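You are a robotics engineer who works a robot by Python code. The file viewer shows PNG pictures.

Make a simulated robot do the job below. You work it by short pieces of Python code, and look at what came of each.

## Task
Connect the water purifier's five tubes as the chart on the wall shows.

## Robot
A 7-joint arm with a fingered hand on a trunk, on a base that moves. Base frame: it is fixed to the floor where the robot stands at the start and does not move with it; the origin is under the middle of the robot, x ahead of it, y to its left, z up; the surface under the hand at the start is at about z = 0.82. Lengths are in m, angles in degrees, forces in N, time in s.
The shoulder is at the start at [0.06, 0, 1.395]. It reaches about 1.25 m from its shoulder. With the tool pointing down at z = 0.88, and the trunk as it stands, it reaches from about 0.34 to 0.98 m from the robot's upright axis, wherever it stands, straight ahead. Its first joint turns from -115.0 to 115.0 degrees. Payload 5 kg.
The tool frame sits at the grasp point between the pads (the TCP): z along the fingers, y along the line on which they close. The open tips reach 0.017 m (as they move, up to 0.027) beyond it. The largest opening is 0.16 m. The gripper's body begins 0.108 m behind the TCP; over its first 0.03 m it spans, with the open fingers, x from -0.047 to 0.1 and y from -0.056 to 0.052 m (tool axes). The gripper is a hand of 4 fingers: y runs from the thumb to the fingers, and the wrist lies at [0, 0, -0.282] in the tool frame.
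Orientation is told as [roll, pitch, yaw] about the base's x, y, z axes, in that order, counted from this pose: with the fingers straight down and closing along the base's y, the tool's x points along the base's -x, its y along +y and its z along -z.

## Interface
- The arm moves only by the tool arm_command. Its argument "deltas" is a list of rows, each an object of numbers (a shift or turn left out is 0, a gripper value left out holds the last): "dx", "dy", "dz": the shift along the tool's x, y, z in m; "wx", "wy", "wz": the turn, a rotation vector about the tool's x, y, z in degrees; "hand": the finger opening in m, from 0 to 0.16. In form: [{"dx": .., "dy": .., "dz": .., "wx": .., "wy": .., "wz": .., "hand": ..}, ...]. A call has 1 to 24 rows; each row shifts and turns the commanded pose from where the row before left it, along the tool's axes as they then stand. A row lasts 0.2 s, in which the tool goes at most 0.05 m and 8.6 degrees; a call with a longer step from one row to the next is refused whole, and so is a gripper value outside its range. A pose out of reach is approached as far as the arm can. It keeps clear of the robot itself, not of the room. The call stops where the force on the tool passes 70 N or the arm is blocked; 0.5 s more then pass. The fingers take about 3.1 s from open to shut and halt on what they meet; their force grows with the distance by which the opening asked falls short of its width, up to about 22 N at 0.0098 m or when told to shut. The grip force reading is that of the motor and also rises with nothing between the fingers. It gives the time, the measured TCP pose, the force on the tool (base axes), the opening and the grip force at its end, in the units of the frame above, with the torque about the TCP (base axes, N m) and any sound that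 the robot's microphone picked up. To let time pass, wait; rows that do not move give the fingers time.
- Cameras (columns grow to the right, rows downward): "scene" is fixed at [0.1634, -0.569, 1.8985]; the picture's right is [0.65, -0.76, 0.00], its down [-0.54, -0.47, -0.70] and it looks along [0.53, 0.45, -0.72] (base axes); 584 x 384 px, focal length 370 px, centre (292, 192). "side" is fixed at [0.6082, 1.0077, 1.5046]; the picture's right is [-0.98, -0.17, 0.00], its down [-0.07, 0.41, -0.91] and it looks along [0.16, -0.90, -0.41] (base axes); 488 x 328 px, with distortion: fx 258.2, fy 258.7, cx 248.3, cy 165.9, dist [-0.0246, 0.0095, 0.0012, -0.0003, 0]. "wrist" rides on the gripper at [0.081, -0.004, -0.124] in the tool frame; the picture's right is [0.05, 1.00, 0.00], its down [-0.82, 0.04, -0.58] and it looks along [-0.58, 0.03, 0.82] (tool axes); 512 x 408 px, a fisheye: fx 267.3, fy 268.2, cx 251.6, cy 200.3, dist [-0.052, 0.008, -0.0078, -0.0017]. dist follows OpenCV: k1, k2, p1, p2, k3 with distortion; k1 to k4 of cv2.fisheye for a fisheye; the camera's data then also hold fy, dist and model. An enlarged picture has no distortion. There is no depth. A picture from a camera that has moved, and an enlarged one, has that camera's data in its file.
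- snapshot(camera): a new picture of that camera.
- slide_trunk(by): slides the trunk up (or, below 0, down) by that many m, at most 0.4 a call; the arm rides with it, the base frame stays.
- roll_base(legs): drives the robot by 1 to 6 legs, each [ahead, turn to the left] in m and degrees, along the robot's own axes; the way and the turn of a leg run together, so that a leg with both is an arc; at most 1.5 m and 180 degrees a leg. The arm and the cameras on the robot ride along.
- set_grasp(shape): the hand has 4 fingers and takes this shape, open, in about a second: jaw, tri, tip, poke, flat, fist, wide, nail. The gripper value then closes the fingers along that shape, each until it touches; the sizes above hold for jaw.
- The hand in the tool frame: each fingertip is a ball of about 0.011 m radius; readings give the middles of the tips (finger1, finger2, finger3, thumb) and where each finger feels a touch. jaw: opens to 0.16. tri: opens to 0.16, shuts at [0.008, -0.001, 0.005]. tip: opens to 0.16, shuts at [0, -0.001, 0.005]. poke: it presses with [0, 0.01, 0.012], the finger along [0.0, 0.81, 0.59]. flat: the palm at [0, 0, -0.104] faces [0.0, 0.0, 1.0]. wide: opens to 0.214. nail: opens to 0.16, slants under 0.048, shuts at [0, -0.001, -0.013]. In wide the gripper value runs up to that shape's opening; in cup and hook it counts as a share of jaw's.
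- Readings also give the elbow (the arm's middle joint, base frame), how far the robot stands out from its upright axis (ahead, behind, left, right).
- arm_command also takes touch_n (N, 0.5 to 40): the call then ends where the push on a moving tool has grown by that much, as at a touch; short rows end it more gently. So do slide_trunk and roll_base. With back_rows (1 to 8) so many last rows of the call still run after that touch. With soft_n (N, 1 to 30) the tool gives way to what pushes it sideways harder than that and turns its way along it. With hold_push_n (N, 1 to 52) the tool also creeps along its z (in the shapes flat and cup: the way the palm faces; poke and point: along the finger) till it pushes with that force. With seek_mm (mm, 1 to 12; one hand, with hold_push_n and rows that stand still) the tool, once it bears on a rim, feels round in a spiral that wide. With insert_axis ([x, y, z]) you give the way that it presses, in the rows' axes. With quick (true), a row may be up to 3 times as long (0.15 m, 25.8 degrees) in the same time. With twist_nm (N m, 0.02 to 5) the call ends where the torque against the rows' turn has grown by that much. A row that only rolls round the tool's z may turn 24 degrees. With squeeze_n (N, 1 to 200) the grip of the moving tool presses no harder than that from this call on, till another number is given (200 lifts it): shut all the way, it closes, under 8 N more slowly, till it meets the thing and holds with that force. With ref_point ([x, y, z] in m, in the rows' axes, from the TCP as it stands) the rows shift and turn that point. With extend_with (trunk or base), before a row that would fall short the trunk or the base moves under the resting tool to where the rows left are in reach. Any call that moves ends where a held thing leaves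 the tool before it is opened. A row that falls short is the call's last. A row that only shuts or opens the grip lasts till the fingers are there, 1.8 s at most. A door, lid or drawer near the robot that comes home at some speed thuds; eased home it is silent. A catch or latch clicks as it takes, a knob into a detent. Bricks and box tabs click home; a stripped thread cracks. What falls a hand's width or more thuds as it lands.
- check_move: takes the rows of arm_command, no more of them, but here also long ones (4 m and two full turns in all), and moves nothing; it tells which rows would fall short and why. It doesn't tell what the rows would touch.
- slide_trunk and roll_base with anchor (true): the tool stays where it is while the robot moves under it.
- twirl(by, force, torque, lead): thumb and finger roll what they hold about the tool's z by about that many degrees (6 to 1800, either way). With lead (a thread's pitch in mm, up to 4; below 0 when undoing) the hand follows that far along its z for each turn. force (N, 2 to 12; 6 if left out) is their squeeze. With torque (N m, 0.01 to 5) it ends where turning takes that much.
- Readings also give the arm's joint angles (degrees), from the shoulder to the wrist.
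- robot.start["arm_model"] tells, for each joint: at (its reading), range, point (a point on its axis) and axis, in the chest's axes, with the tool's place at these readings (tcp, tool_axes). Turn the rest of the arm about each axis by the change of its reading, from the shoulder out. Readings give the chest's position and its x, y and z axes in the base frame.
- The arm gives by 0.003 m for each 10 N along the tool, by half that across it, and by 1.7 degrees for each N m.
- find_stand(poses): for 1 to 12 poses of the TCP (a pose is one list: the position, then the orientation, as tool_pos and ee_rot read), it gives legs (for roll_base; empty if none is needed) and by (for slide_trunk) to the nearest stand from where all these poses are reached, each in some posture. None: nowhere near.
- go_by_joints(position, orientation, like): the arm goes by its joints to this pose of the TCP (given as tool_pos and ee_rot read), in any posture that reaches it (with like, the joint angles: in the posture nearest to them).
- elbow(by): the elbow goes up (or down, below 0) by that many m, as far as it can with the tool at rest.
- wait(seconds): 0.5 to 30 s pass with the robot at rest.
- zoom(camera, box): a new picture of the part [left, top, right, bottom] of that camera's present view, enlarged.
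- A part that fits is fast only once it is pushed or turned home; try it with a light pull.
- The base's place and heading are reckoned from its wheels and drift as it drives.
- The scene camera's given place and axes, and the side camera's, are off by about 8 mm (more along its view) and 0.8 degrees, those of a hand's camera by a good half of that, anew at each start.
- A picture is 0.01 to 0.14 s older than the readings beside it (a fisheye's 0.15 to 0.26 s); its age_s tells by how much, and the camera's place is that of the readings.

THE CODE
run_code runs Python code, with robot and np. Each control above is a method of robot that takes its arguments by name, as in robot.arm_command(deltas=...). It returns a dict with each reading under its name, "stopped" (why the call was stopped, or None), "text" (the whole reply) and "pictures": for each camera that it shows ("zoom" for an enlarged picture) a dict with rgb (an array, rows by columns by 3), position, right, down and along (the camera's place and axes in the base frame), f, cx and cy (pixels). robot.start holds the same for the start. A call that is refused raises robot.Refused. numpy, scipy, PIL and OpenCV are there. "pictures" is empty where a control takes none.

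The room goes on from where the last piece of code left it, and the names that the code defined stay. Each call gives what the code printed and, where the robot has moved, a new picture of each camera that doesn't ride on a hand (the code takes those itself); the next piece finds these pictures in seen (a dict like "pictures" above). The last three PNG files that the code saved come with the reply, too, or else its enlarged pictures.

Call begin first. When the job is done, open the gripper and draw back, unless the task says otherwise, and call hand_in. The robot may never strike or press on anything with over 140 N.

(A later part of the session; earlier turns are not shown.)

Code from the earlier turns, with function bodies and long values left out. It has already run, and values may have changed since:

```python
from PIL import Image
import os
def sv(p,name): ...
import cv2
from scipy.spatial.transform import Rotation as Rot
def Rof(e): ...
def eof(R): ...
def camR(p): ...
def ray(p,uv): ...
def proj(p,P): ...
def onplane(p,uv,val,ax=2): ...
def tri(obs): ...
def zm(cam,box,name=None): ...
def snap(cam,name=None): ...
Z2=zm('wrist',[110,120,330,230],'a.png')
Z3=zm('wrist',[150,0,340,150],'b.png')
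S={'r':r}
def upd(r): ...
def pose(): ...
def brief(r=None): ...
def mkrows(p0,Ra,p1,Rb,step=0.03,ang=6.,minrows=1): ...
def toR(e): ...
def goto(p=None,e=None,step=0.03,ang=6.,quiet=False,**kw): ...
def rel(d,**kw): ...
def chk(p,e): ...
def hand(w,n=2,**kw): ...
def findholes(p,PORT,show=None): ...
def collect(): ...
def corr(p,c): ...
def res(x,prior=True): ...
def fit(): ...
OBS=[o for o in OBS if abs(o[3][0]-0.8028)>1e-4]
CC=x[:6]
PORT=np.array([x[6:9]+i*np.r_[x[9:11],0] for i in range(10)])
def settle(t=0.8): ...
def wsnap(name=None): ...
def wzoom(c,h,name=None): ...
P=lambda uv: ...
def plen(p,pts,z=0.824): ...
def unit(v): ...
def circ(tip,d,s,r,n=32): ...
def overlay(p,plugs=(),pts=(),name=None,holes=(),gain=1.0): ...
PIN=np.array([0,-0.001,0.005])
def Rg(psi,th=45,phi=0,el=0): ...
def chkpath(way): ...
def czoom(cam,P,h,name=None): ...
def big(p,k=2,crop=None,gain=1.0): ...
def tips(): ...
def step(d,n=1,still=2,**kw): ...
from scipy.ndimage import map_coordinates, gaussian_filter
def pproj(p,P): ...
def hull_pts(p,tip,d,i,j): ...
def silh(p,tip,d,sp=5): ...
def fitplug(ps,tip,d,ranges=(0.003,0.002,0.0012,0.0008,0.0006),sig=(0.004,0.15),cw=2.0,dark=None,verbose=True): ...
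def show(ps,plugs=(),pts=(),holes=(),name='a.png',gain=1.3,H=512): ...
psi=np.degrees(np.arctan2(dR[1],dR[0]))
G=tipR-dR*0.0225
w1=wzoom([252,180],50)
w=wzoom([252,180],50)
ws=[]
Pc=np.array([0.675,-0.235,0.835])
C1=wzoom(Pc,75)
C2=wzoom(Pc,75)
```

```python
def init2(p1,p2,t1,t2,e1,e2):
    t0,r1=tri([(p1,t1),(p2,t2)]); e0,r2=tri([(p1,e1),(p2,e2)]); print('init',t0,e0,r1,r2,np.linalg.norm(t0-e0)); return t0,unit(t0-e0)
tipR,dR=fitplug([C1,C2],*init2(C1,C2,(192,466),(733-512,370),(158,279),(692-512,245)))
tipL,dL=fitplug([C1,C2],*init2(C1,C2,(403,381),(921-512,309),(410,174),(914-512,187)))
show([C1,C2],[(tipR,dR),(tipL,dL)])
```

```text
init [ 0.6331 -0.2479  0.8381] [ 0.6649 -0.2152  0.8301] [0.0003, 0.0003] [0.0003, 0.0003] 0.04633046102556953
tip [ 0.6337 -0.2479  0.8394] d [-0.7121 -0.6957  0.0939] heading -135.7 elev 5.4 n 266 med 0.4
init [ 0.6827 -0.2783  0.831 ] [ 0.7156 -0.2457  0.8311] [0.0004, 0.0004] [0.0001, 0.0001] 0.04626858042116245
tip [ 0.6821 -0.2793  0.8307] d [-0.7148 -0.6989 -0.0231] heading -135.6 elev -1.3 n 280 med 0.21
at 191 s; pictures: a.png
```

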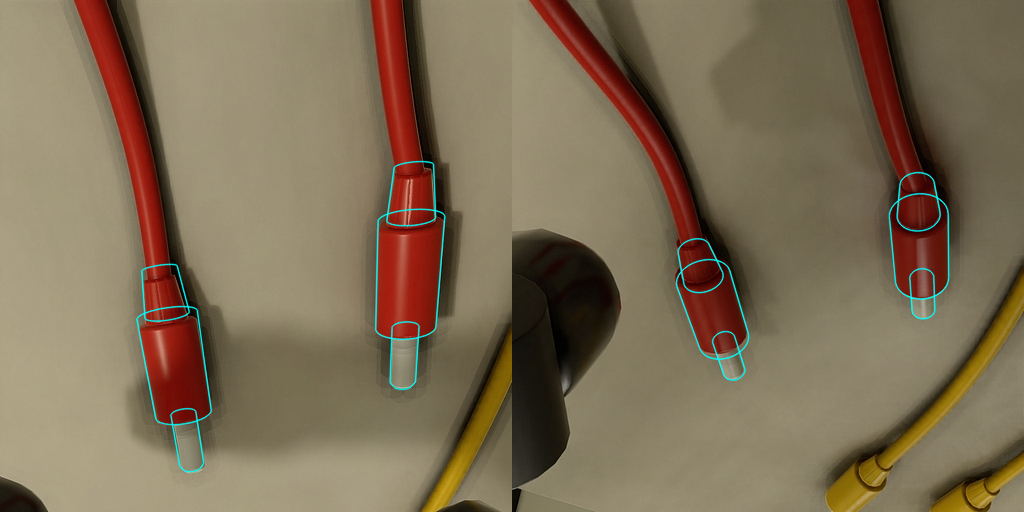

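```python
hand(0.12,2)
goto([0.68,-0.25,1.0],Rg(-140,0),quiet=True)
goto([0.70,-0.25,1.03],Rg(-70,0),quiet=True)
goto([0.72,-0.25,1.05],Rg(0,0),quiet=True)
chkpath([([0.80,-0.25,1.05],Rg(0,40,0)),([0.82,-0.25,1.045],Rg(0,40,-45)),([0.85,-0.25,1.045],Rg(0,40,-90)),([0.91,-0.46,1.045],Rg(0,40,-90)),([0.91,-0.03,1.045],Rg(0,40,-90))])
```

```text
11 every row is in reach
fingertips at the last pose, as now bent (base frame): [[0.878, -0.037, 0.92], [0.915, -0.035, 0.975], [0.924, 0.001, 0.92], [0.913, -0.033, 1.117]]
at 200 s; pictures: scene, side
```

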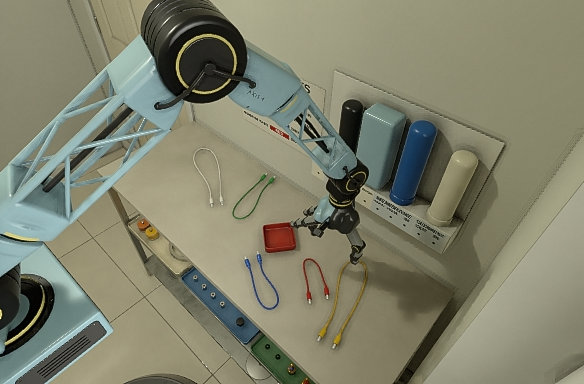

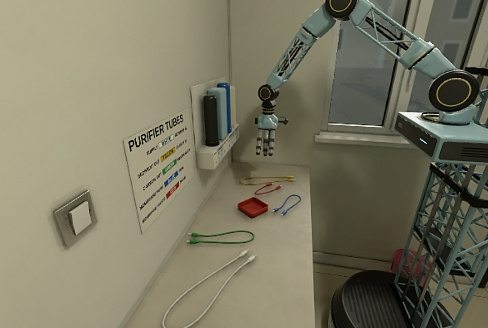

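```python
def collect2():
    p0,R=pose(); w=wsnap(); got={}
    for i in range(10):
        q=(PORT[i]-w['position'])@camR(w)
        if q[2]<0.05: continue
        u=proj(w,PORT[i])
        if not(60<u[0]<450 and 50<u[1]<350): continue
        z=zm('wrist',[u[0]-45,u[1]-45,u[0]+45,u[1]+45]); zc=corr(z,CC)
        h=findholes(zc,PORT[i:i+1])
        if 0 in h:
            OBS.append((i,h[0][0],{k:v for k,v in z.items() if k!='rgb'},p0,R)); got[i]=np.round(h[0][0]-proj(zc,PORT[i]),1)
    print(got); return w
ws=[]
for p,R in [([0.83,-0.22,1.06],Rg(0,40,30)),([0.85,-0.30,1.05],Rg(0,40,0)),([0.85,-0.25,1.05],Rg(0,40,-45)),([0.85,-0.25,1.045],Rg(0,40,-90)),([0.85,-0.36,1.06],Rg(0,40,-90)),([0.85,-0.12,1.03],Rg(0,55,-90))]:
    goto(p,R); settle(1.0); ws.append(collect2())
show(ws[3:],name='a.png',H=408)
x=fit()
```

```text
clock=201.9 | tool_pos=[0.83, -0.2194, 1.0611] | ee_rot=[37.1, -33.8, -22.7] | wrist_force=[0.0, 0.3, 1.0] | gripper_width=0.1191 | finger_force=0.0 | joint angles=[63.8, 70.2, 49.6, 98.8, 10.8, 7.7, -136.8]
{0: array([ 5.6, -4.2]), 1: array([ 6.9, -4.8]), 2: array([ 7.7, -5.6]), 3: array([ 8.5, -5.9]), 4: array([ 9.1, -5.4]), 5: array([ 7.9, -5.1]), 6: array([ 6.5, -4.1])}
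clock=204.6 | tool_pos=[0.8504, -0.2999, 1.0483] | ee_rot=[0.2, -40.0, 0.3] | wrist_force=[-0.2, -0.5, 0.0] | gripper_width=0.1191 | finger_force=0.1 | joint angles=[47.7, 58.7, 29.4, 98.5, 7.3, -6.8, -136.6]
{2: array([ 0.4, -0.9]), 4: array([ 0.3, -0.8]), 5: array([-0.4, -1.1]), 6: array([-0.9, -0.9]), 7: array([-1.6, -0.7]), 9: array([-2.8, -1.1])}
clock=208.3 | tool_pos=[0.8489, -0.2505, 1.0486] | ee_rot=[-52.5, -26.9, 30.5] | wrist_force=[-0.5, 0.7, -0.2] | gripper_width=0.1191 | finger_force=0.0 | joint angles=[3.0, 57.2, -7.4, 106.4, 38.6, -40.1, -153.8]
{2: array([1.6, 4.9]), 3: array([2.3, 6.7]), 4: array([3. , 8.2]), 5: array([3.4, 8.9]), 6: array([3. , 8.2]), 7: array([2.5, 6.9]), 8: array([2.2, 5.8]), 9: array([1.8, 4.9])}
clock=211.9 | tool_pos=[0.849, -0.2489, 1.0474] | ee_rot=[-90.0, 0.1, 39.8] | wrist_force=[-0.1, -0.8, 0.1] | gripper_width=0.1191 | finger_force=0.1 | joint angles=[-19.6, 79.1, -27.8, 96.8, 63.7, -63.0, -172.7]
{3: array([-0.5, -2.8]), 4: array([-0.4, -3.9]), 5: array([-0.2, -4.4]), 6: array([-0.6, -5.1]), 7: array([-0.5, -4.7]), 8: array([-0.5, -4.4])}
clock=214.2 | tool_pos=[0.851, -0.3632, 1.0574] | ee_rot=[-90.0, 0.2, 40.2] | wrist_force=[0.0, -0.2, 0.5] | gripper_width=0.1191 | finger_force=0.0 | joint angles=[-14.5, 81.2, -35.8, 95.8, 55.0, -57.6, -164.2]
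{5: array([-4.2, 12.5]), 6: array([-4.7, 11.9]), 7: array([-4.1, 10.4]), 8: array([-3.6,  7.9]), 9: array([-2.5,  5.5])}
clock=217.4 | tool_pos=[0.851, -0.1188, 1.03] | ee_rot=[-90.1, -0.5, 54.8] | wrist_force=[-0.1, 0.5, -0.2] | gripper_width=0.1191 | finger_force=0.1 | joint angles=[-30.5, 81.6, -29.4, 102.2, 56.6, -66.4, -162.0]
{0: array([-2.8,  4.6]), 1: array([-3.7,  6. ]), 2: array([-3.8,  6.7]), 3: array([-3.3,  7. ]), 4: array([-2.8,  6. ])}
[-0.001   0.0012  0.0027] [-0.1845  0.2481  0.2112] [ 0.9309 -0.0278  1.0448] [-0.0014 -0.0479]
0.1384517205863848 px
[0.0007 0.0007 0.0015 0.0024 0.0026 0.0014 0.0014 0.0008 0.0005 0.0001 0.0001]
[[ 0.5682 -0.5769 -0.6152 -0.0689  0.0314 -0.0224]
 [ 0.2893  0.0756  0.1788 -0.0047 -0.0133  0.0457]
 [ 0.2767  0.2243  0.33    0.0142 -0.0231  0.0165]
 [ 0.0306 -0.5313  0.2547 -0.0695 -0.0152 -0.0364]
 [-0.6213 -0.4592 -0.472  -0.0248  0.0291  0.0068]
 [ 0.2772  0.2538  0.1514  0.0834 -0.0109  0.0382]
 [-0.0801 -0.428  -0.0552 -0.1584  0.0424 -0.0347]
 [-0.5727  1.2598  0.1754 -0.0292 -0.0067  0.0752]
 [-0.3408 -0.2465 -0.0547 -0.025   0.0054 -0.0712]
 [ 0.8085  0.7859  0.0516 -0.027  -0.005  -0.0087]
 [-0.4597 -1.2799 -0.3295 -0.0105  0.023  -0.0299]
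 [-0.6755  0.8018  0.2082  0.0911 -0.0071  0.1025]
 [ 0.4828  0.245   0.0634  0.018   0.0008  0.0046]]
at 218 s; pictures: scene, side, a.png
```

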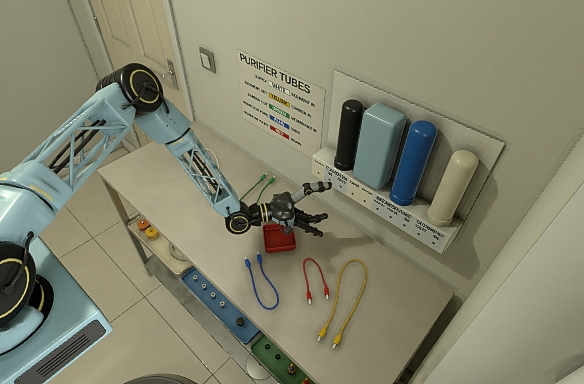

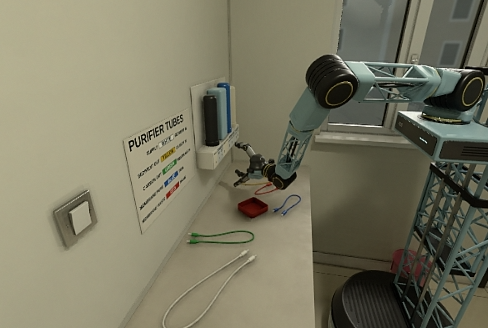

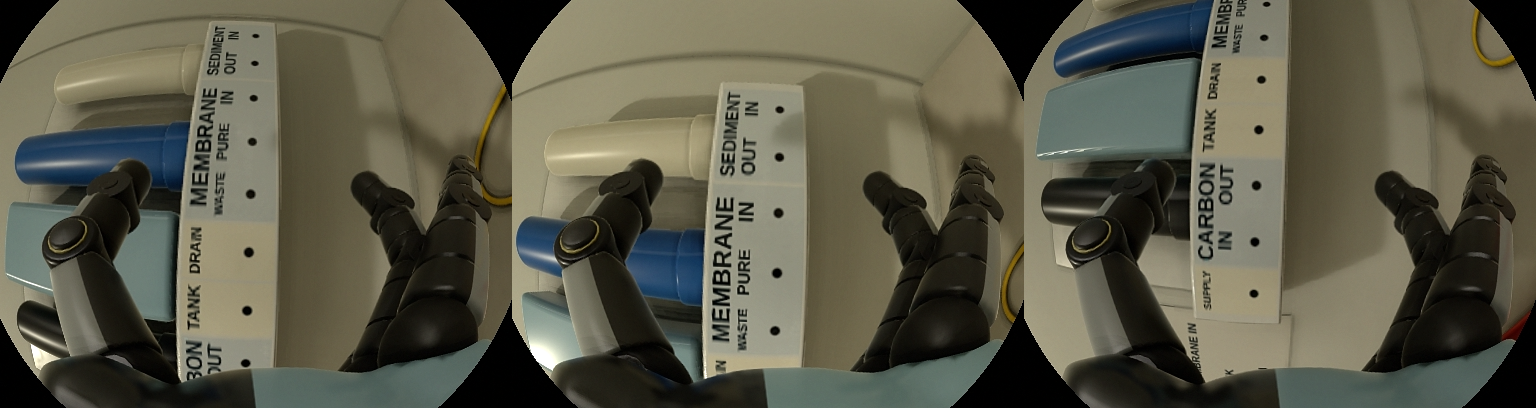

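```python
CC=x[:6]; PORT=np.array([x[6:9]+i*np.r_[x[9:11],0] for i in range(10)]); PSI0=np.degrees(np.arctan2(-x[9],x[10]))%360-180; 
AX=unit([-x[10],x[9],0]); PSI0=np.degrees(np.arctan2(AX[1],AX[0])); print(AX,PSI0)
goto([0.78,-0.25,1.05],Rg(0,40,0),quiet=True)
goto([0.70,-0.25,1.0],Rg(0,0),quiet=True)
goto([0.68,-0.25,0.97],Rg(-70,0),quiet=True)
psi=-136
goto([0.64,-0.25,0.92],Rg(psi,0),quiet=True)
hand(0.06,1)
Pc=tipR-dR*0.025; hd=unit([dR[0],dR[1],0])
V=[]
for off,z,th in ((0.06,0.872,0),(0.0,0.872,15),(-0.01,0.862,40)):
    goto(np.r_[(Pc+hd*off)[:2],z],Rg(psi,th,0),step=0.015,quiet=True); settle(); V.append(wzoom(Pc,55))
tipR,dR=fitplug(V,tipR,dR); show(V,[(tipR,dR)])
```

```text
[ 0.9996 -0.0294  0.    ] -1.6825878292507561
tip [ 0.6302 -0.2505  0.8365] d [-0.6896 -0.6986  0.191 ] heading -134.6 elev 11.0 n 414 med 1.09
at 239 s; pictures: scene, side, a.png
```

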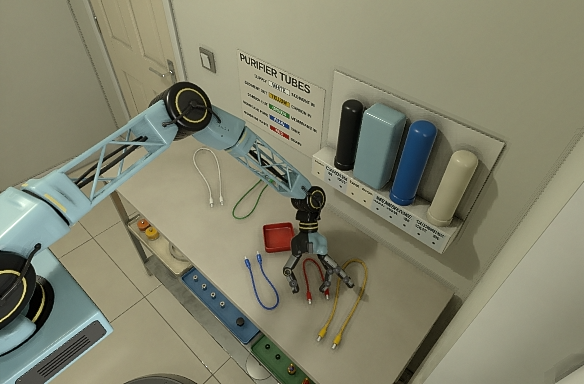

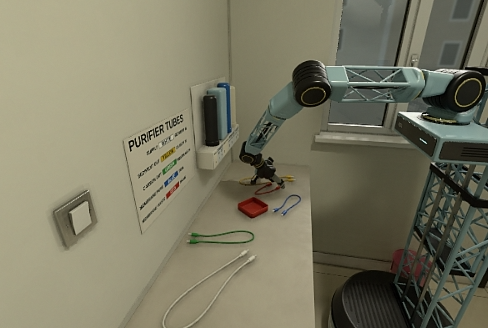

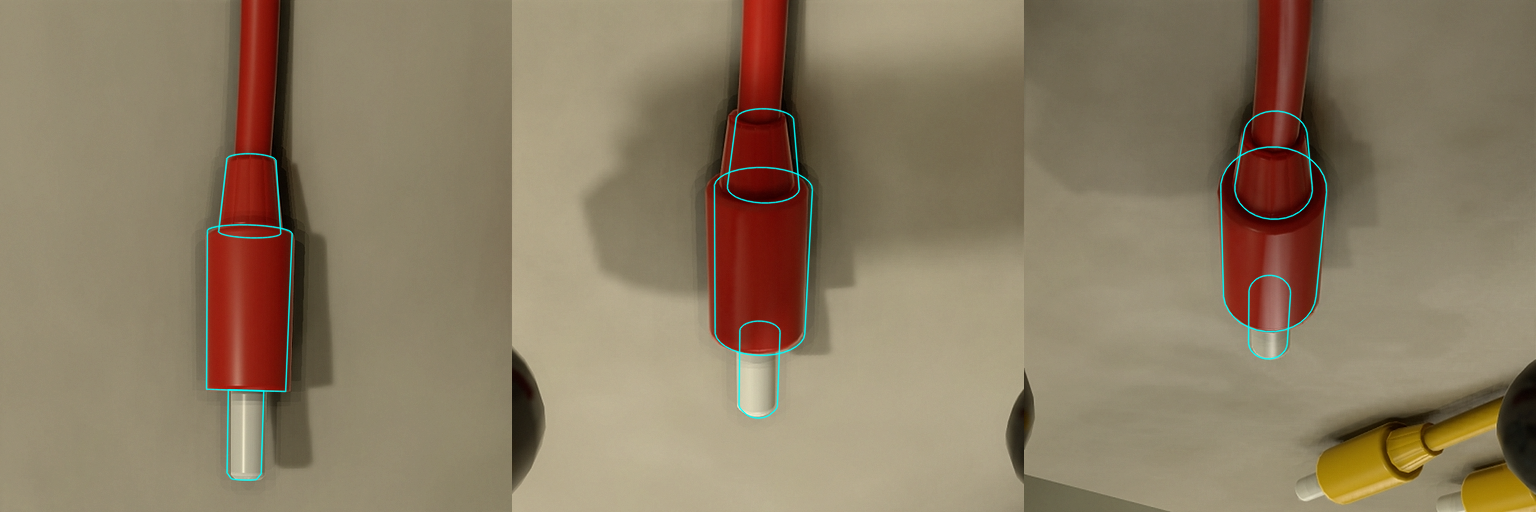

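```python
import time
Z3c=corr(Z3,CC); Z2c=corr(Z2,CC)
for uv in [(0,34),(250,62),(511,91)]: print('edge',onplane(Z3c,uv,0.82))
for uv in [(385,295),(435,354),(378,412),(326,356)]: print('tray',onplane(Z3c,uv,0.845))
for uv in [(40,219),(512,250)]: print('back',onplane(Z2c,uv,0.82))
for n,t,e in [('y1',(73,156),(88,210)),('y2',(108,148),(121,203)),('b1',(425,235),(392,212)),('b2',(403,275),(376,250))]:
    a=onplane(Z3c,t,0.828);b=onplane(Z3c,e,0.826);print(n,a,b,np.degrees(np.arctan2(a[1]-b[1],a[0]-b[0])))
zm('side',[225,185,285,225],'a.png')
```

```text
edge [ 0.4692 -0.441   0.82  ]
edge [ 0.4767 -0.1847  0.82  ]
edge [0.4847 0.0963 0.82  ]
tray [ 0.6812 -0.0107  0.845 ]
tray [0.7467 0.0678 0.845 ]
tray [0.827  0.0047 0.845 ]
tray [ 0.7563 -0.0769  0.845 ]
back [ 0.9778 -0.5796  0.82  ]
back [0.9957 0.1374 0.82  ]
y1 [ 0.5637 -0.3813  0.828 ] [ 0.6127 -0.3731  0.826 ] -170.5028846750071
y2 [ 0.5548 -0.3411  0.828 ] [ 0.604  -0.3334  0.826 ] -171.03365141371222
b1 [0.6171 0.0299 0.828 ] [ 0.5966 -0.0137  0.826 ] 64.81840815847026
b2 [0.6599 0.0114 0.828 ] [ 0.6353 -0.0265  0.826 ] 57.03686097428352
at 239 s; pictures: a.png
```

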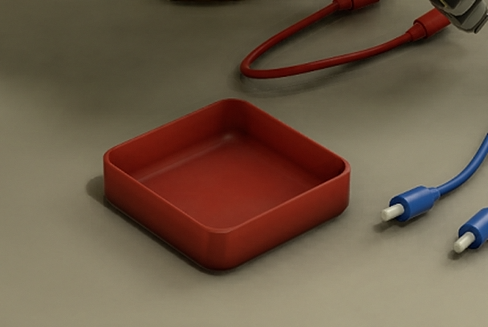

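```python
def pinch_table(tip,d,s=0.024,th=35,phi=0.0,sq=4,op=0.023,zball=0.8345):
    psi=np.degrees(np.arctan2(d[1],d[0])); G=tip-d*s; G[2]=zball; R=Rg(psi,th,phi)
    hand(op,2)
    goto(G-R@PIN+[0,0,0.025],R,step=0.015,quiet=True); settle(0.5)
    goto(G-R@PIN+[0,0,0.007],R,step=0.006,quiet=True)
    r=rel([0,0,-0.013],step=0.002,touch_n=4,quiet=True); step([0,0,-0.001]); brief()
    hand(0.0,2,squeeze_n=sq); settle(0.5); brief(); print(S['r']['fingertips'])
pinch_table(tipR,dR)
r=step([0,0,0.012],n=4); brief()
show([wzoom([252,180],50),czoom('scene',pose()[0],30)])
```

```text
clock=244.9 | stopped=stopped in row 5: the force on the tool changed by as much as was asked; the commanded pose now lies on the row's line, as far along as the tool got | tool_pos=[0.6505, -0.2319, 0.8404] | ee_rot=[-0.3, -35.0, -134.4] | wrist_force=[0.6, 0.7, 0.7] | gripper_width=0.0228 | finger_force=0.1 | joint angles=[-14.0, 83.0, -35.3, 81.5, 15.5, 46.4, 31.3]
    touch [None, None, None, [0.0078, -0.0266, 0.0188]]
clock=245.8 | tool_pos=[0.6494, -0.2335, 0.8398] | ee_rot=[-0.3, -35.0, -134.4] | wrist_force=[-0.7, 0.5, 1.6] | mean force=[-0.54, -0.26, 1.89] | gripper_width=0.0256 | finger_force=0.1 | joint angles=[-14.0, 83.1, -35.3, 81.5, 15.5, 46.4, 31.2]
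    touch [None, None, None, [0.0079, -0.0263, 0.0183]]
clock=248.3 | tool_pos=[0.6499, -0.2322, 0.8389] | ee_rot=[0.8, -34.7, -135.0] | wrist_force=[1.7, -0.9, 3.7] | mean force=[1.5, -0.41, 4.13] | gripper_width=0.0099 | finger_force=3.9 | joint angles=[-14.4, 82.9, -35.5, 82.3, 15.7, 45.2, 31.6]
    touch [[0.0344, 0.1133, 0.0019], [0.0005, 0.005, 0.0079], None, [0.0027, -0.012, 0.0096]]
[[0.0298, 0.1129, -0.0056], [-0.0003, 0.014, 0.0055], [-0.0297, 0.1057, -0.0015], [0.0003, -0.019, 0.0033]]
clock=249.8 | tool_pos=[0.6497, -0.232, 0.8504] | ee_rot=[-0.1, -35.1, -134.6] | wrist_force=[-1.1, -0.2, -0.3] | mean force=[0.08, 0.35, 0.16] | gripper_width=0.0099 | finger_force=3.1 | joint angles=[-14.4, 81.9, -35.5, 82.6, 15.3, 46.2, 31.1]
    touch [None, [0.0011, 0.0047, 0.0081], None, [0.0005, -0.0093, 0.0079]]
at 250 s; pictures: scene, side, a.png
```

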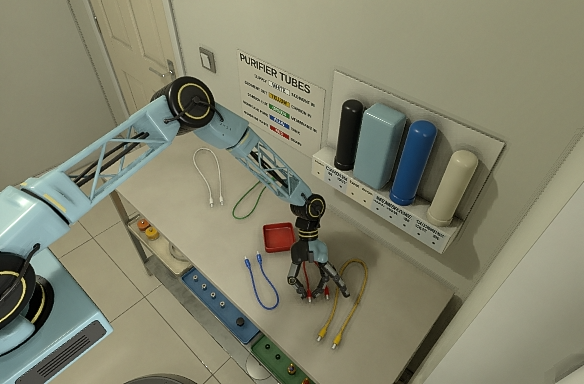

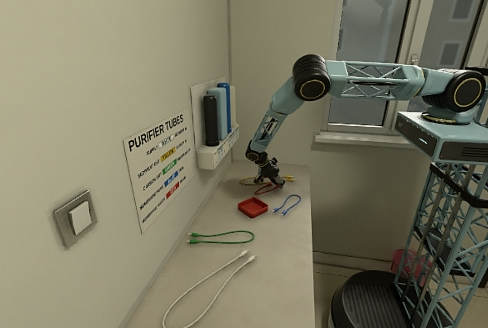

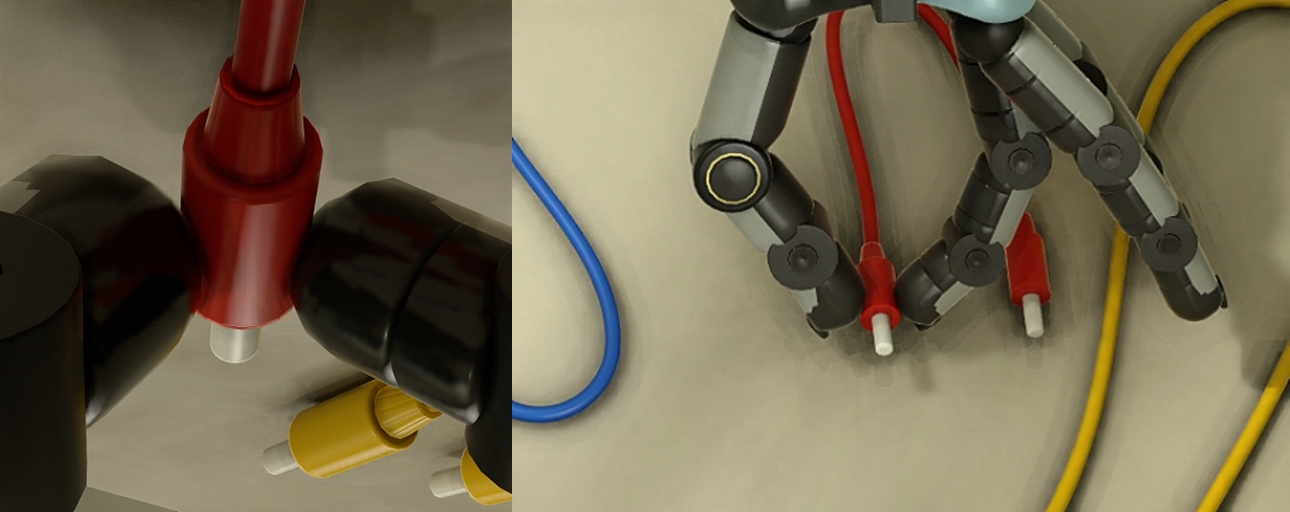

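```python
def pin(): p0,Rn=pose(); return p0+Rn@PIN
def gopin(P,R,**kw): R=toR(R); return goto(np.array(P,float)-R@PIN,R,**kw)
z=pin()[2]; print(pin())
r=gopin([0.58,-0.235,z],Rg(-165,35,4),step=0.006,ang=2.5)
if not r['stopped']: r=gopin([0.50,-0.24,z],Rg(-178,35,4),step=0.006,ang=2.5)
settle(0.5)
show([wzoom([252,170],90),czoom('scene',pose()[0]+[0.04,0,0],45)])
```

```text
[ 0.647  -0.2333  0.8463]
clock=252.8 | tool_pos=[0.583, -0.2361, 0.8506] | ee_rot=[5.0, -34.7, -167.8] | wrist_force=[0.4, 0.2, -0.4] | gripper_width=0.0099 | finger_force=3.2 | joint angles=[-10.3, 81.6, -36.1, 85.5, 25.3, 53.4, 47.4]
    touch [None, [0.0014, 0.0048, 0.008], None, [0.0005, -0.0089, 0.008]]
clock=256.3 | tool_pos=[0.5017, -0.2398, 0.8488] | ee_rot=[4.9, -34.7, 179.3] | wrist_force=[0.7, -0.3, 0.0] | gripper_width=0.0099 | finger_force=2.9 | joint angles=[-7.3, 79.4, -35.2, 94.9, 31.1, 50.6, 49.0]
    touch [None, [0.0008, 0.0052, 0.0093], None, [0.0011, -0.0095, 0.0079]]
at 257 s; pictures: scene, side, a.png
```

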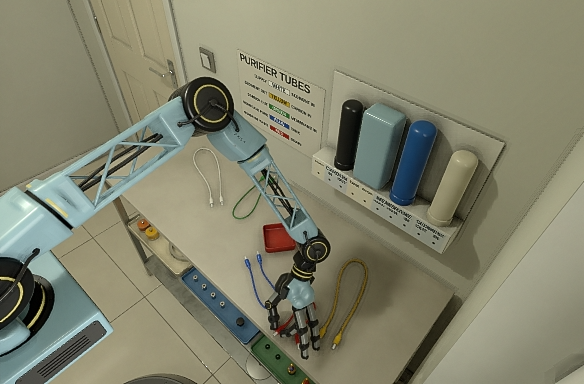

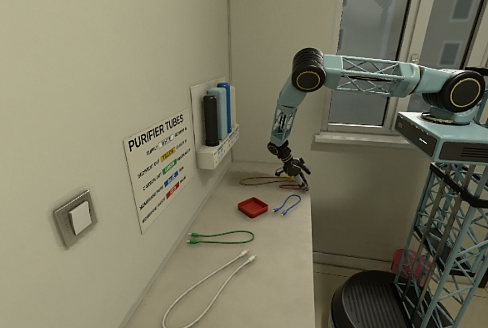

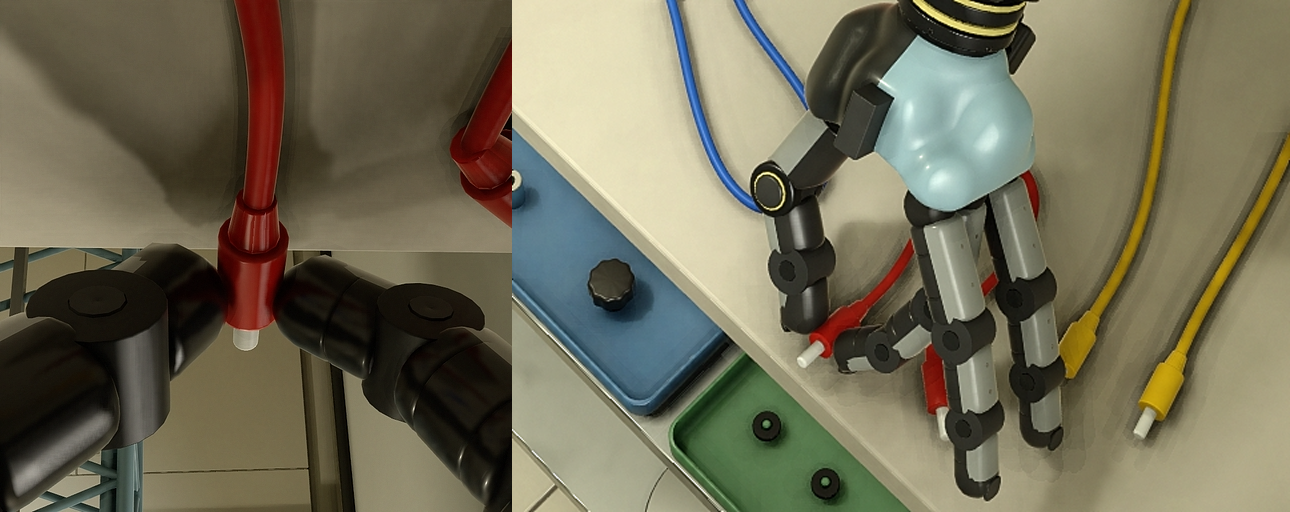

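```python
w=wzoom([252,170],90); print(onplane(w,(20,247),0.82),onplane(w,(480,249),0.82))
def inhand(s=0.024,th=25,h=0.003,w=None,name='a.png',**kw):
    p0,Rn=pose(); d=Rn@np.array([-np.cos(np.radians(th)),0,np.sin(np.radians(th))]); n=Rn@np.array([np.sin(np.radians(th)),0,np.cos(np.radians(th))])
    w=w or wzoom([252,180],50)
    t,d=fitplug([w],pin()+d*s+n*h,d,sig=(0.002,0.15),**kw)
    tt=Rn.T@(t-p0); dd=Rn.T@d; s_=(tt-PIN)@dd; off=tt-dd*s_-PIN
    print('tool: tip',tt,'d',dd,'theta %.1f yaw %.1f s %.4f'%(np.degrees(np.arctan2(dd[2],-dd[0])),np.degrees(np.arcsin(dd[1])),s_),'off',off)
    show([w],[(t,d)],[pin()],name=name); return tt,dd
tt,dd=inhand()
```

```text
[ 0.4773 -0.1817  0.82  ] [ 0.4754 -0.3063  0.82  ]
tip [ 0.4784 -0.239   0.8475] d [-0.9754 -0.0135  0.2202] heading -179.2 elev 12.7 n 100 med 0.36
tool: tip [-0.0184 -0.0017  0.0143] d [-0.9271 -0.0073  0.3748] theta 22.0 yaw -0.4 s 0.0205 off [ 0.0007 -0.0006  0.0016]
at 257 s; pictures: a.png
```

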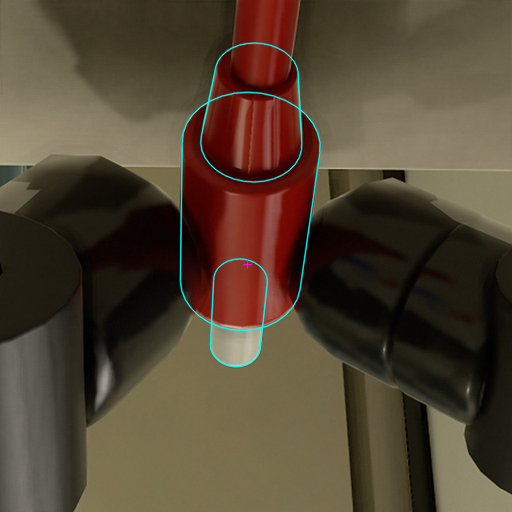

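```python
rel([-0.039,0,0],step=0.005,quiet=True)
step([0,0,-0.011],n=5); brief(); print(pin())
hand(0.026,2); settle(1.0); brief()
w=wzoom([252,180],60); show([w,czoom('scene',pin(),25),czoom('side',pin(),15)])
```

```text
clock=260.6 | tool_pos=[0.4649, -0.2389, 0.8391] | ee_rot=[5.0, -34.7, 179.3] | wrist_force=[-0.6, 0.1, 0.5] | mean force=[-0.05, 0.31, -0.14] | gripper_width=0.0099 | finger_force=3.1 | joint angles=[-6.7, 79.3, -33.8, 99.6, 31.9, 45.8, 47.2]
    touch [None, [0.0012, 0.0052, 0.0084], None, [0.0008, -0.0088, 0.008]]
[ 0.462  -0.2383  0.8349]
clock=263.5 | tool_pos=[0.4649, -0.2389, 0.8391] | ee_rot=[5.0, -34.7, 179.3] | wrist_force=[0.6, 0.0, 1.3] | mean force=[0.07, -0.09, -0.08] | gripper_width=0.0249 | finger_force=0.1 | joint angles=[-6.7, 79.2, -33.8, 99.6, 31.9, 45.8, 47.2]
at 264 s; pictures: scene, side
```

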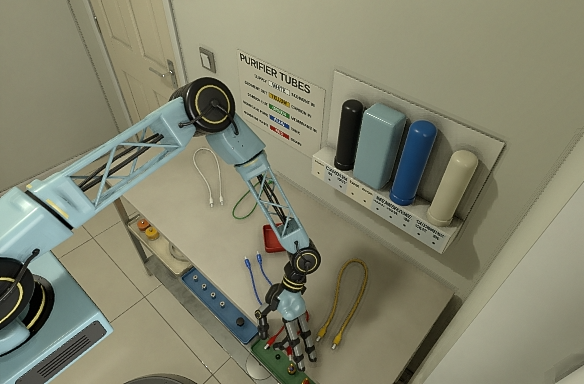

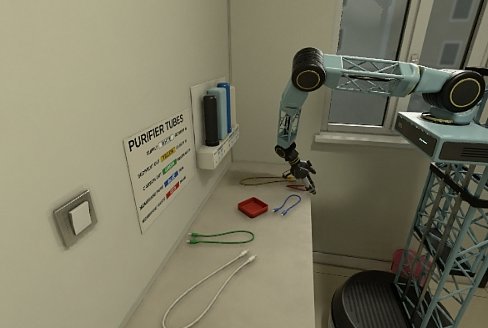

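```python
_cnt=[0]
def nm():
    _cnt[0]+=1; return 'p%04d.png'%_cnt[0]
def show(ps,plugs=(),pts=(),holes=(),name=None,gain=1.3,H=512):
    ims=[overlay(p,plugs,pts,holes=holes,gain=gain) for p in ps]
    ims=[cv2.resize(im,(int(im.shape[1]*H/im.shape[0]),H),interpolation=cv2.INTER_CUBIC) for im in ims]
    Image.fromarray(np.hstack(ims)).save(nm())
w=wzoom([252,180],60); show([w,czoom('scene',pin(),25),czoom('side',pin(),15)])
```

```text
at 264 s; pictures: none, as the robot has not moved
```

```python
print(os.getcwd(),[(f,os.path.getsize(f)) for f in sorted(os.listdir('.')) if not f[0].isdigit()], len(os.listdir('.')))
print(w['rgb'].shape, czoom('scene',pin(),25)['rgb'].shape, czoom('side',pin(),15)['rgb'].shape)
```

```text
/workdir/runs/start0 [('.link', 20480), ('.mark', 0), ('.new', 31), ('.shown', 4096), ('a.png', 1191970), ('b.png', 837196), ('c.png', 181982), ('nail.png', 768371), ('now.json', 52), ('p0001.png', 1192218), ('pics', 20480), ('printed.txt', 0), ('tip.png', 763414), ('tri.png', 759493)] 14
(512, 512, 3) (384, 584, 3) (327, 488, 3)
at 264 s; pictures: 399_zoom.png, 400_zoom.png
```

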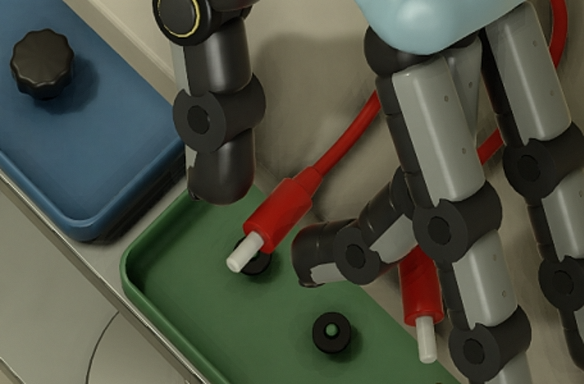

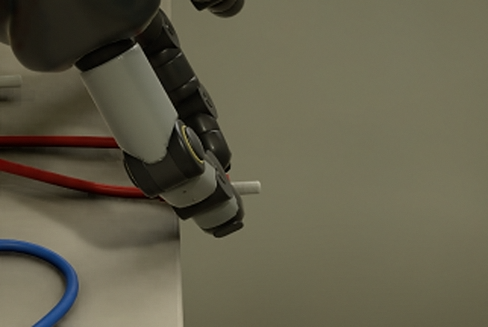

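```python
def show(ps,plugs=(),pts=(),holes=(),name=None,gain=1.3,H=512):
    ims=[overlay(p,plugs,pts,holes=holes,gain=gain) for p in ps]
    tot=sum(im.shape[1]/im.shape[0] for im in ims); H=int(min(H,1700/tot))
    ims=[cv2.resize(im,(int(im.shape[1]*H/im.shape[0]),H),interpolation=cv2.INTER_CUBIC) for im in ims]
    Image.fromarray(np.hstack(ims)).save(nm())
p0,Rn=pose(); t=p0+Rn@tt; d=unit([-1,0,0.1])
t,d=fitplug([w],t+[0,0,-0.003],d,sig=(0.002,0.15)); show([w],[(t,d)],[pin()])
```

```text
tip [ 0.4427 -0.2419  0.8304] d [-0.9974 -0.0711 -0.0079] heading -175.9 elev -0.5 n 69 med 0.58
at 264 s; pictures: p0002.png
```

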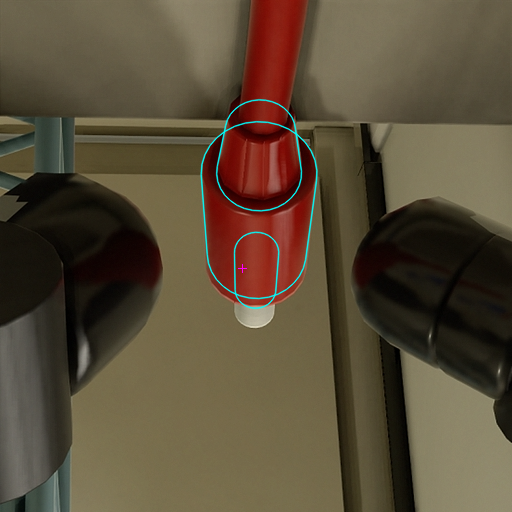

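```python
def labof(p,cw=2.0,sg=1): return gaussian_filter(cv2.cvtColor(np.asarray(p['rgb']).astype(np.float32)/255,cv2.COLOR_RGB2Lab),(sg,sg,0))*[1,cw,cw]
def score(ps,labs,t,d):
    tot=0;n=0
    for p,lab in zip(ps,labs):
        sl=silh(p,t,d,sp=4)
        if not sl: continue
        U=np.array([s[1] for s in sl]);N=np.array([s[2] for s in sl]);W=np.array([s[4] for s in sl])
        g=lambda V: np.stack([map_coordinates(lab[...,c],[V[:,1],V[:,0]],order=1,mode='nearest') for c in range(3)],1)
        e=np.linalg.norm(g(U+1.5*N)-g(U-1.5*N),axis=1)
        tot+=(np.tanh(e/12)*W).sum();n+=W.sum()
    return tot/n
def fitms(ps,t,d,n=14,st=0.002,sd=0.12,sig=(0.003,0.3),**kw):
    rng=np.random.default_rng(1); labs=[labof(p) for p in ps]; out=[]; t=np.array(t,float); d=unit(d)
    for i in range(n):
        dd=unit(d+rng.normal(size=3)*sd*(i>0)); c=t-d*0.027+rng.normal(size=3)*st*(i>0)
        try: a,b=fitplug(ps,c+dd*0.027,dd,sig=sig,verbose=False,**kw)
        except Exception as e: continue
        out.append((score(ps,labs,a,b),a,b))
    out.sort(key=lambda o:-o[0]); sc,a,b=out[0]
    print('scores',[round(o[0],2) for o in out[:5]],'tip',a,'d',b,'heading %.1f elev %.1f'%(np.degrees(np.arctan2(b[1],b[0])),np.degrees(np.arcsin(b[2]))))
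    return a,b
t0=time.time(); t,d=fitms([w],t+[-0.002,0,0.002],[-1,-0.05,0.1]); print(time.time()-t0); show([w],[(t,d)],[pin()])
```

```text
scores [np.float64(0.97), np.float64(0.97), np.float64(0.97), np.float64(0.97), np.float64(0.97)] tip [ 0.4416 -0.2417  0.8335] d [-0.9931 -0.0603  0.101 ] heading -176.5 elev 5.8
3.095048427581787
at 264 s; pictures: p0003.png
```

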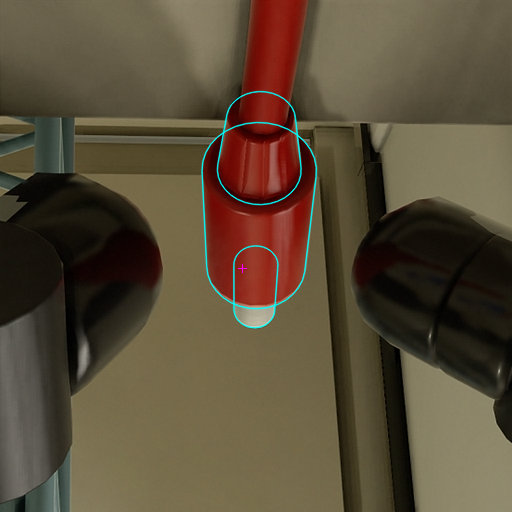

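```python
psi=np.degrees(np.arctan2(d[1],d[0])); G=t-d*0.029+[-0.001,0,0]; print(G,S['r']['fingertips'])
R=Rg(psi,43,5)
gopin(G+[0,0,0.006],R,step=0.004,ang=2,quiet=True); settle(0.5)
gopin(G,R,step=0.002,touch_n=2.5); settle(); brief(); print(tips())
w=wzoom([252,180],60); t,d=fitms([w],t,d,n=6); show([w,czoom('scene',pin(),18)],[(t,d)],[pin()])
```

```text
[ 0.4693 -0.2399  0.8305] [[0.0306, 0.1252, -0.0145], [0.0002, 0.0234, 0.0058], [-0.0298, 0.124, -0.0143], [0.0007, -0.0259, 0.0041]]
clock=266.3 | tool_pos=[0.4723, -0.2409, 0.8351] | ee_rot=[6.6, -42.8, 179.1] | wrist_force=[0.2, -0.1, 0.3] | gripper_width=0.0249 | finger_force=0.1 | joint angles=[-8.4, 84.4, -36.0, 91.8, 27.6, 56.1, 51.9]
clock=267.1 | tool_pos=[0.4725, -0.2408, 0.8353] | ee_rot=[6.6, -42.8, 179.1] | wrist_force=[0.3, 0.1, -0.1] | mean force=[-0.26, 0.26, 0.2] | gripper_width=0.0249 | finger_force=0.1 | joint angles=[-8.4, 84.4, -36.0, 91.8, 27.6, 56.0, 51.9]
[[ 0.5126 -0.3641  0.8356]
 [ 0.4702 -0.2647  0.8329]
 [ 0.4681 -0.3623  0.8764]
 [ 0.4686 -0.2155  0.8297]]
scores [np.float64(0.99), np.float64(0.99), np.float64(0.98), np.float64(0.97), np.float64(0.91)] tip [ 0.4433 -0.2409  0.8317] d [-0.9944 -0.0647  0.0831] heading -176.3 elev 4.8
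at 267 s; pictures: scene, side, p0004.png
```

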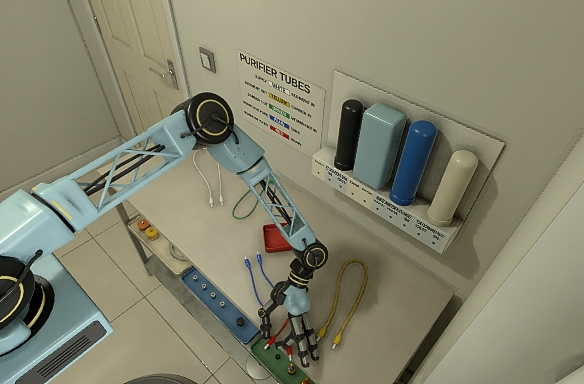

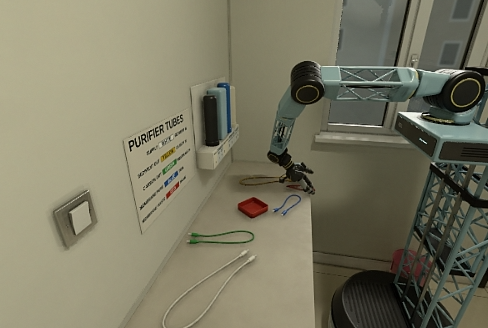

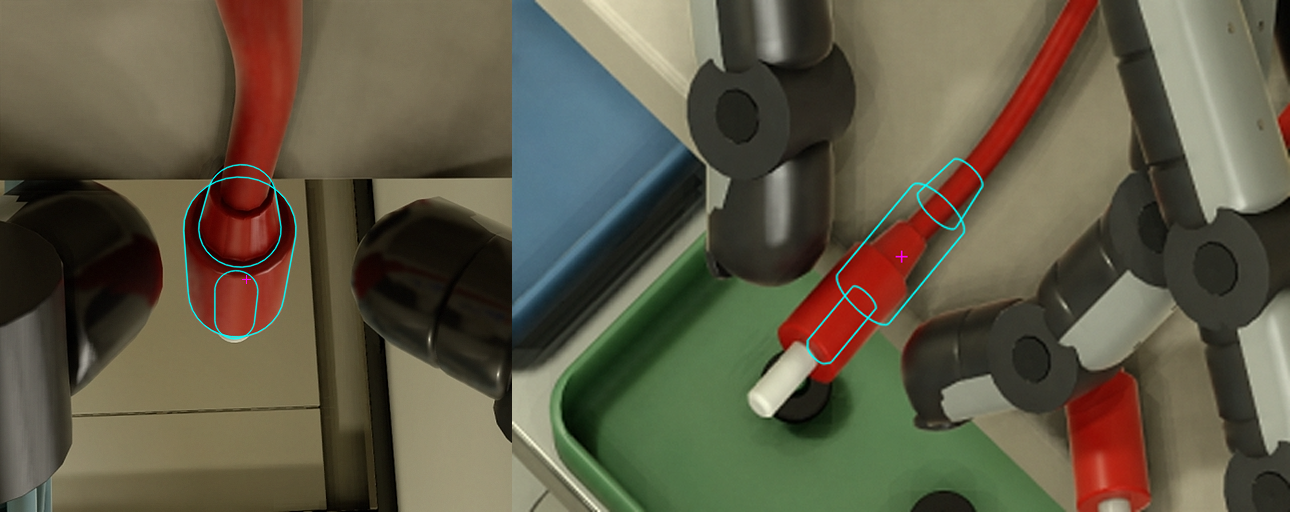

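```python
Rn=pose()[1]
step(np.array([-0.0015,0,-0.002])-0.0025*Rn[:,1],n=2); brief()
w0=wzoom([252,180],60)
hand(0.0,2,squeeze_n=4); settle(0.5); brief(); print(S['r']['fingertips'])
step([0,0,0.02],n=5); brief()
hand(0.0,2,squeeze_n=22); settle(1.0); brief(); print(S['r']['fingertips'])
show([w0,wzoom([252,180],60),czoom('scene',pin(),18)],[],[pin()])
```

```text
clock=268.0 | tool_pos=[0.4706, -0.2384, 0.8329] | ee_rot=[6.6, -42.8, 179.1] | wrist_force=[-0.6, 0.4, -0.2] | mean force=[0.1, -0.14, -0.1] | gripper_width=0.0249 | finger_force=0.0 | joint angles=[-8.6, 84.5, -35.9, 92.0, 27.7, 55.8, 52.0]
clock=270.0 | tool_pos=[0.4708, -0.2387, 0.8334] | ee_rot=[7.6, -42.7, 178.4] | wrist_force=[0.2, -1.3, 3.1] | mean force=[0.4, -1.46, 2.8] | gripper_width=0.0103 | finger_force=4.5 | joint angles=[-9.1, 84.6, -36.1, 92.2, 27.7, 55.6, 52.6]
    touch [[0.0361, 0.1136, 0.0003], [0.0007, 0.0072, 0.0073], None, [0.0004, -0.0079, 0.0053]]
[[0.0306, 0.1148, -0.007], [-0.0002, 0.0161, 0.0066], [-0.0295, 0.1093, -0.0006], [-0.0002, -0.0187, 0.0037]]
clock=271.5 | tool_pos=[0.4704, -0.2379, 0.8521] | ee_rot=[6.9, -42.9, 179.0] | wrist_force=[-0.1, 0.2, 0.2] | mean force=[-0.11, -0.39, 0.18] | gripper_width=0.0103 | finger_force=4.5 | joint angles=[-9.1, 82.7, -36.5, 93.6, 27.0, 56.2, 51.7]
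    touch [None, [0.0002, 0.0065, 0.0074], None, [0.0012, -0.007, 0.0051]]
clock=273.4 | tool_pos=[0.4704, -0.2379, 0.852] | ee_rot=[6.8, -43.0, 179.0] | wrist_force=[-0.3, 0.4, -0.2] | mean force=[0.36, -0.06, -0.24] | gripper_width=0.0091 | finger_force=21.9 | joint angles=[-9.1, 82.7, -36.5, 93.6, 27.0, 56.3, 51.7]
    touch [None, [-0.0002, 0.0083, 0.0063], None, [0.0006, -0.0071, 0.0044]]
[[0.0296, 0.0961, 0.0041], [-0.0004, 0.0147, 0.0059], [-0.0299, 0.1054, 0.0001], [-0.0005, -0.0161, 0.0042]]
at 273 s; pictures: scene, side, p0005.png
```

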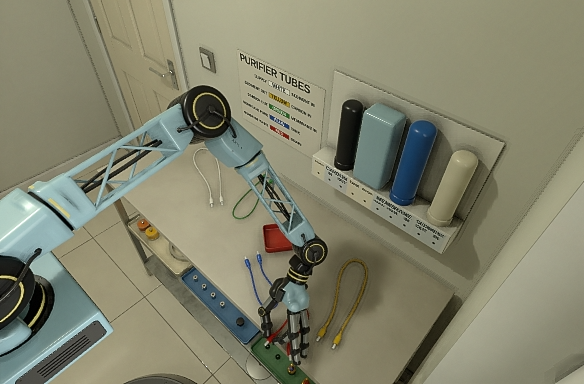

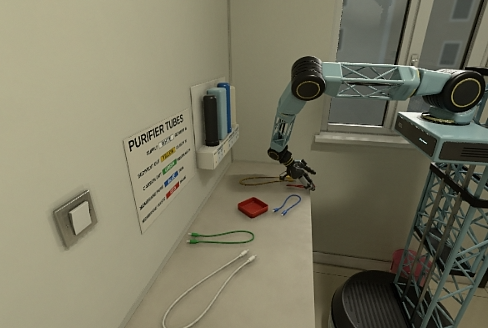

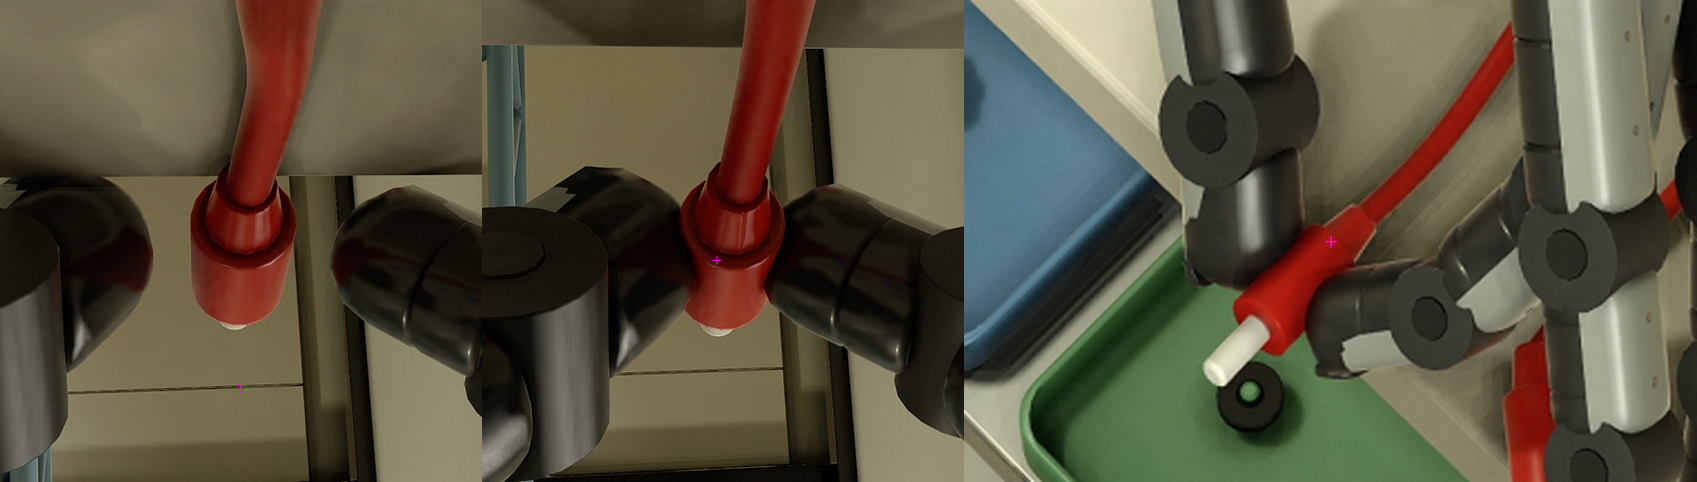

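```python
Ts=[(R.T@(np.array(p['position'])-p0),R.T@camR(p)) for i,uv,p,p0,R in OBS]
CT=np.median([t[0] for t in Ts],0); CR=Rot.from_matrix([t[1] for t in Ts]).mean().as_matrix(); print(CT,np.std([t[0] for t in Ts],0),CR.T)
def toolpic(p):
    q=dict(p); q['position']=CT.copy(); q['right'],q['down'],q['along']=CR[:,0],CR[:,1],CR[:,2]; return corr(q,CC)
def basepic(p):
    p0,Rn=pose(); q=toolpic(p); q['position']=p0+Rn@q['position']
    for k in ('right','down','along'): q[k]=Rn@q[k]
    return q
def inhand(t0=None,d0=None,s=0.03,th=38,n=8,disp=True):
    w=toolpic(wzoom([254,184],42))
    if t0 is None:
        d0=np.array([-np.cos(np.radians(th)),0,np.sin(np.radians(th))]); t0=PIN+d0*s
    tt,dd=fitms([w],t0,d0,n=n,st=0.001,sd=0.08,sig=(0.002,0.3))
    s_=(tt-PIN)@dd; off=tt-dd*s_-PIN
    print('theta %.1f yaw %.1f s %.4f'%(np.degrees(np.arctan2(dd[2],-dd[0])),np.degrees(np.arcsin(dd[1])),s_),'off',off)
    if disp: show([w],[(tt,dd)],[PIN])
    return tt,dd
tt,dd=inhand()
rel([0.02,0,0.10],step=0.008); settle(0.5)
show([czoom('scene',pin()+[0.05,0,-0.05],50),czoom('side',pin()+[0.05,0,-0.05],35)])
rel([0.06,0,0.12],step=0.008); settle(1.0)
show([czoom('scene',pin()+[0.05,0,-0.05],60),czoom('side',pin()+[0.05,0,-0.08],45),wzoom([254,184],42)])
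```

```text
[ 0.082  -0.0052 -0.1239] [0.0009 0.0009 0.0009] [[ 0.0515  0.9987  0.0004]
 [-0.8148  0.0423 -0.5782]
 [-0.5774  0.0294  0.8159]]
scores [np.float64(0.68), np.float64(0.63), np.float64(0.63), np.float64(0.62), np.float64(0.62)] tip [-0.0208 -0.0007  0.0193] d [-0.8252 -0.0053  0.5649] heading -179.6 elev 34.4
theta 34.4 yaw -0.3 s 0.0252 off [0.     0.0005 0.    ]
clock=276.3 | tool_pos=[0.4914, -0.239, 0.9516] | ee_rot=[6.8, -42.9, 179.0] | wrist_force=[-1.0, 0.1, -1.3] | gripper_width=0.0091 | finger_force=21.8 | joint angles=[-11.6, 74.1, -40.7, 97.7, 24.0, 61.4, 50.3]
    touch [None, [-0.0003, 0.0085, 0.0072], None, [0.0007, -0.007, 0.0057]]
clock=281.9 | tool_pos=[0.5512, -0.2377, 1.0702] | ee_rot=[6.8, -42.9, 179.1] | wrist_force=[1.3, -0.1, 0.7] | gripper_width=0.0091 | finger_force=21.9 | joint angles=[-13.4, 66.7, -45.5, 93.3, 19.6, 73.1, 50.9]
    touch [None, [0.001, 0.0079, 0.0064], None, [0.0011, -0.0066, 0.0043]]
at 284 s; pictures: scene, side, p0006.png, p0007.png, p0008.png
```

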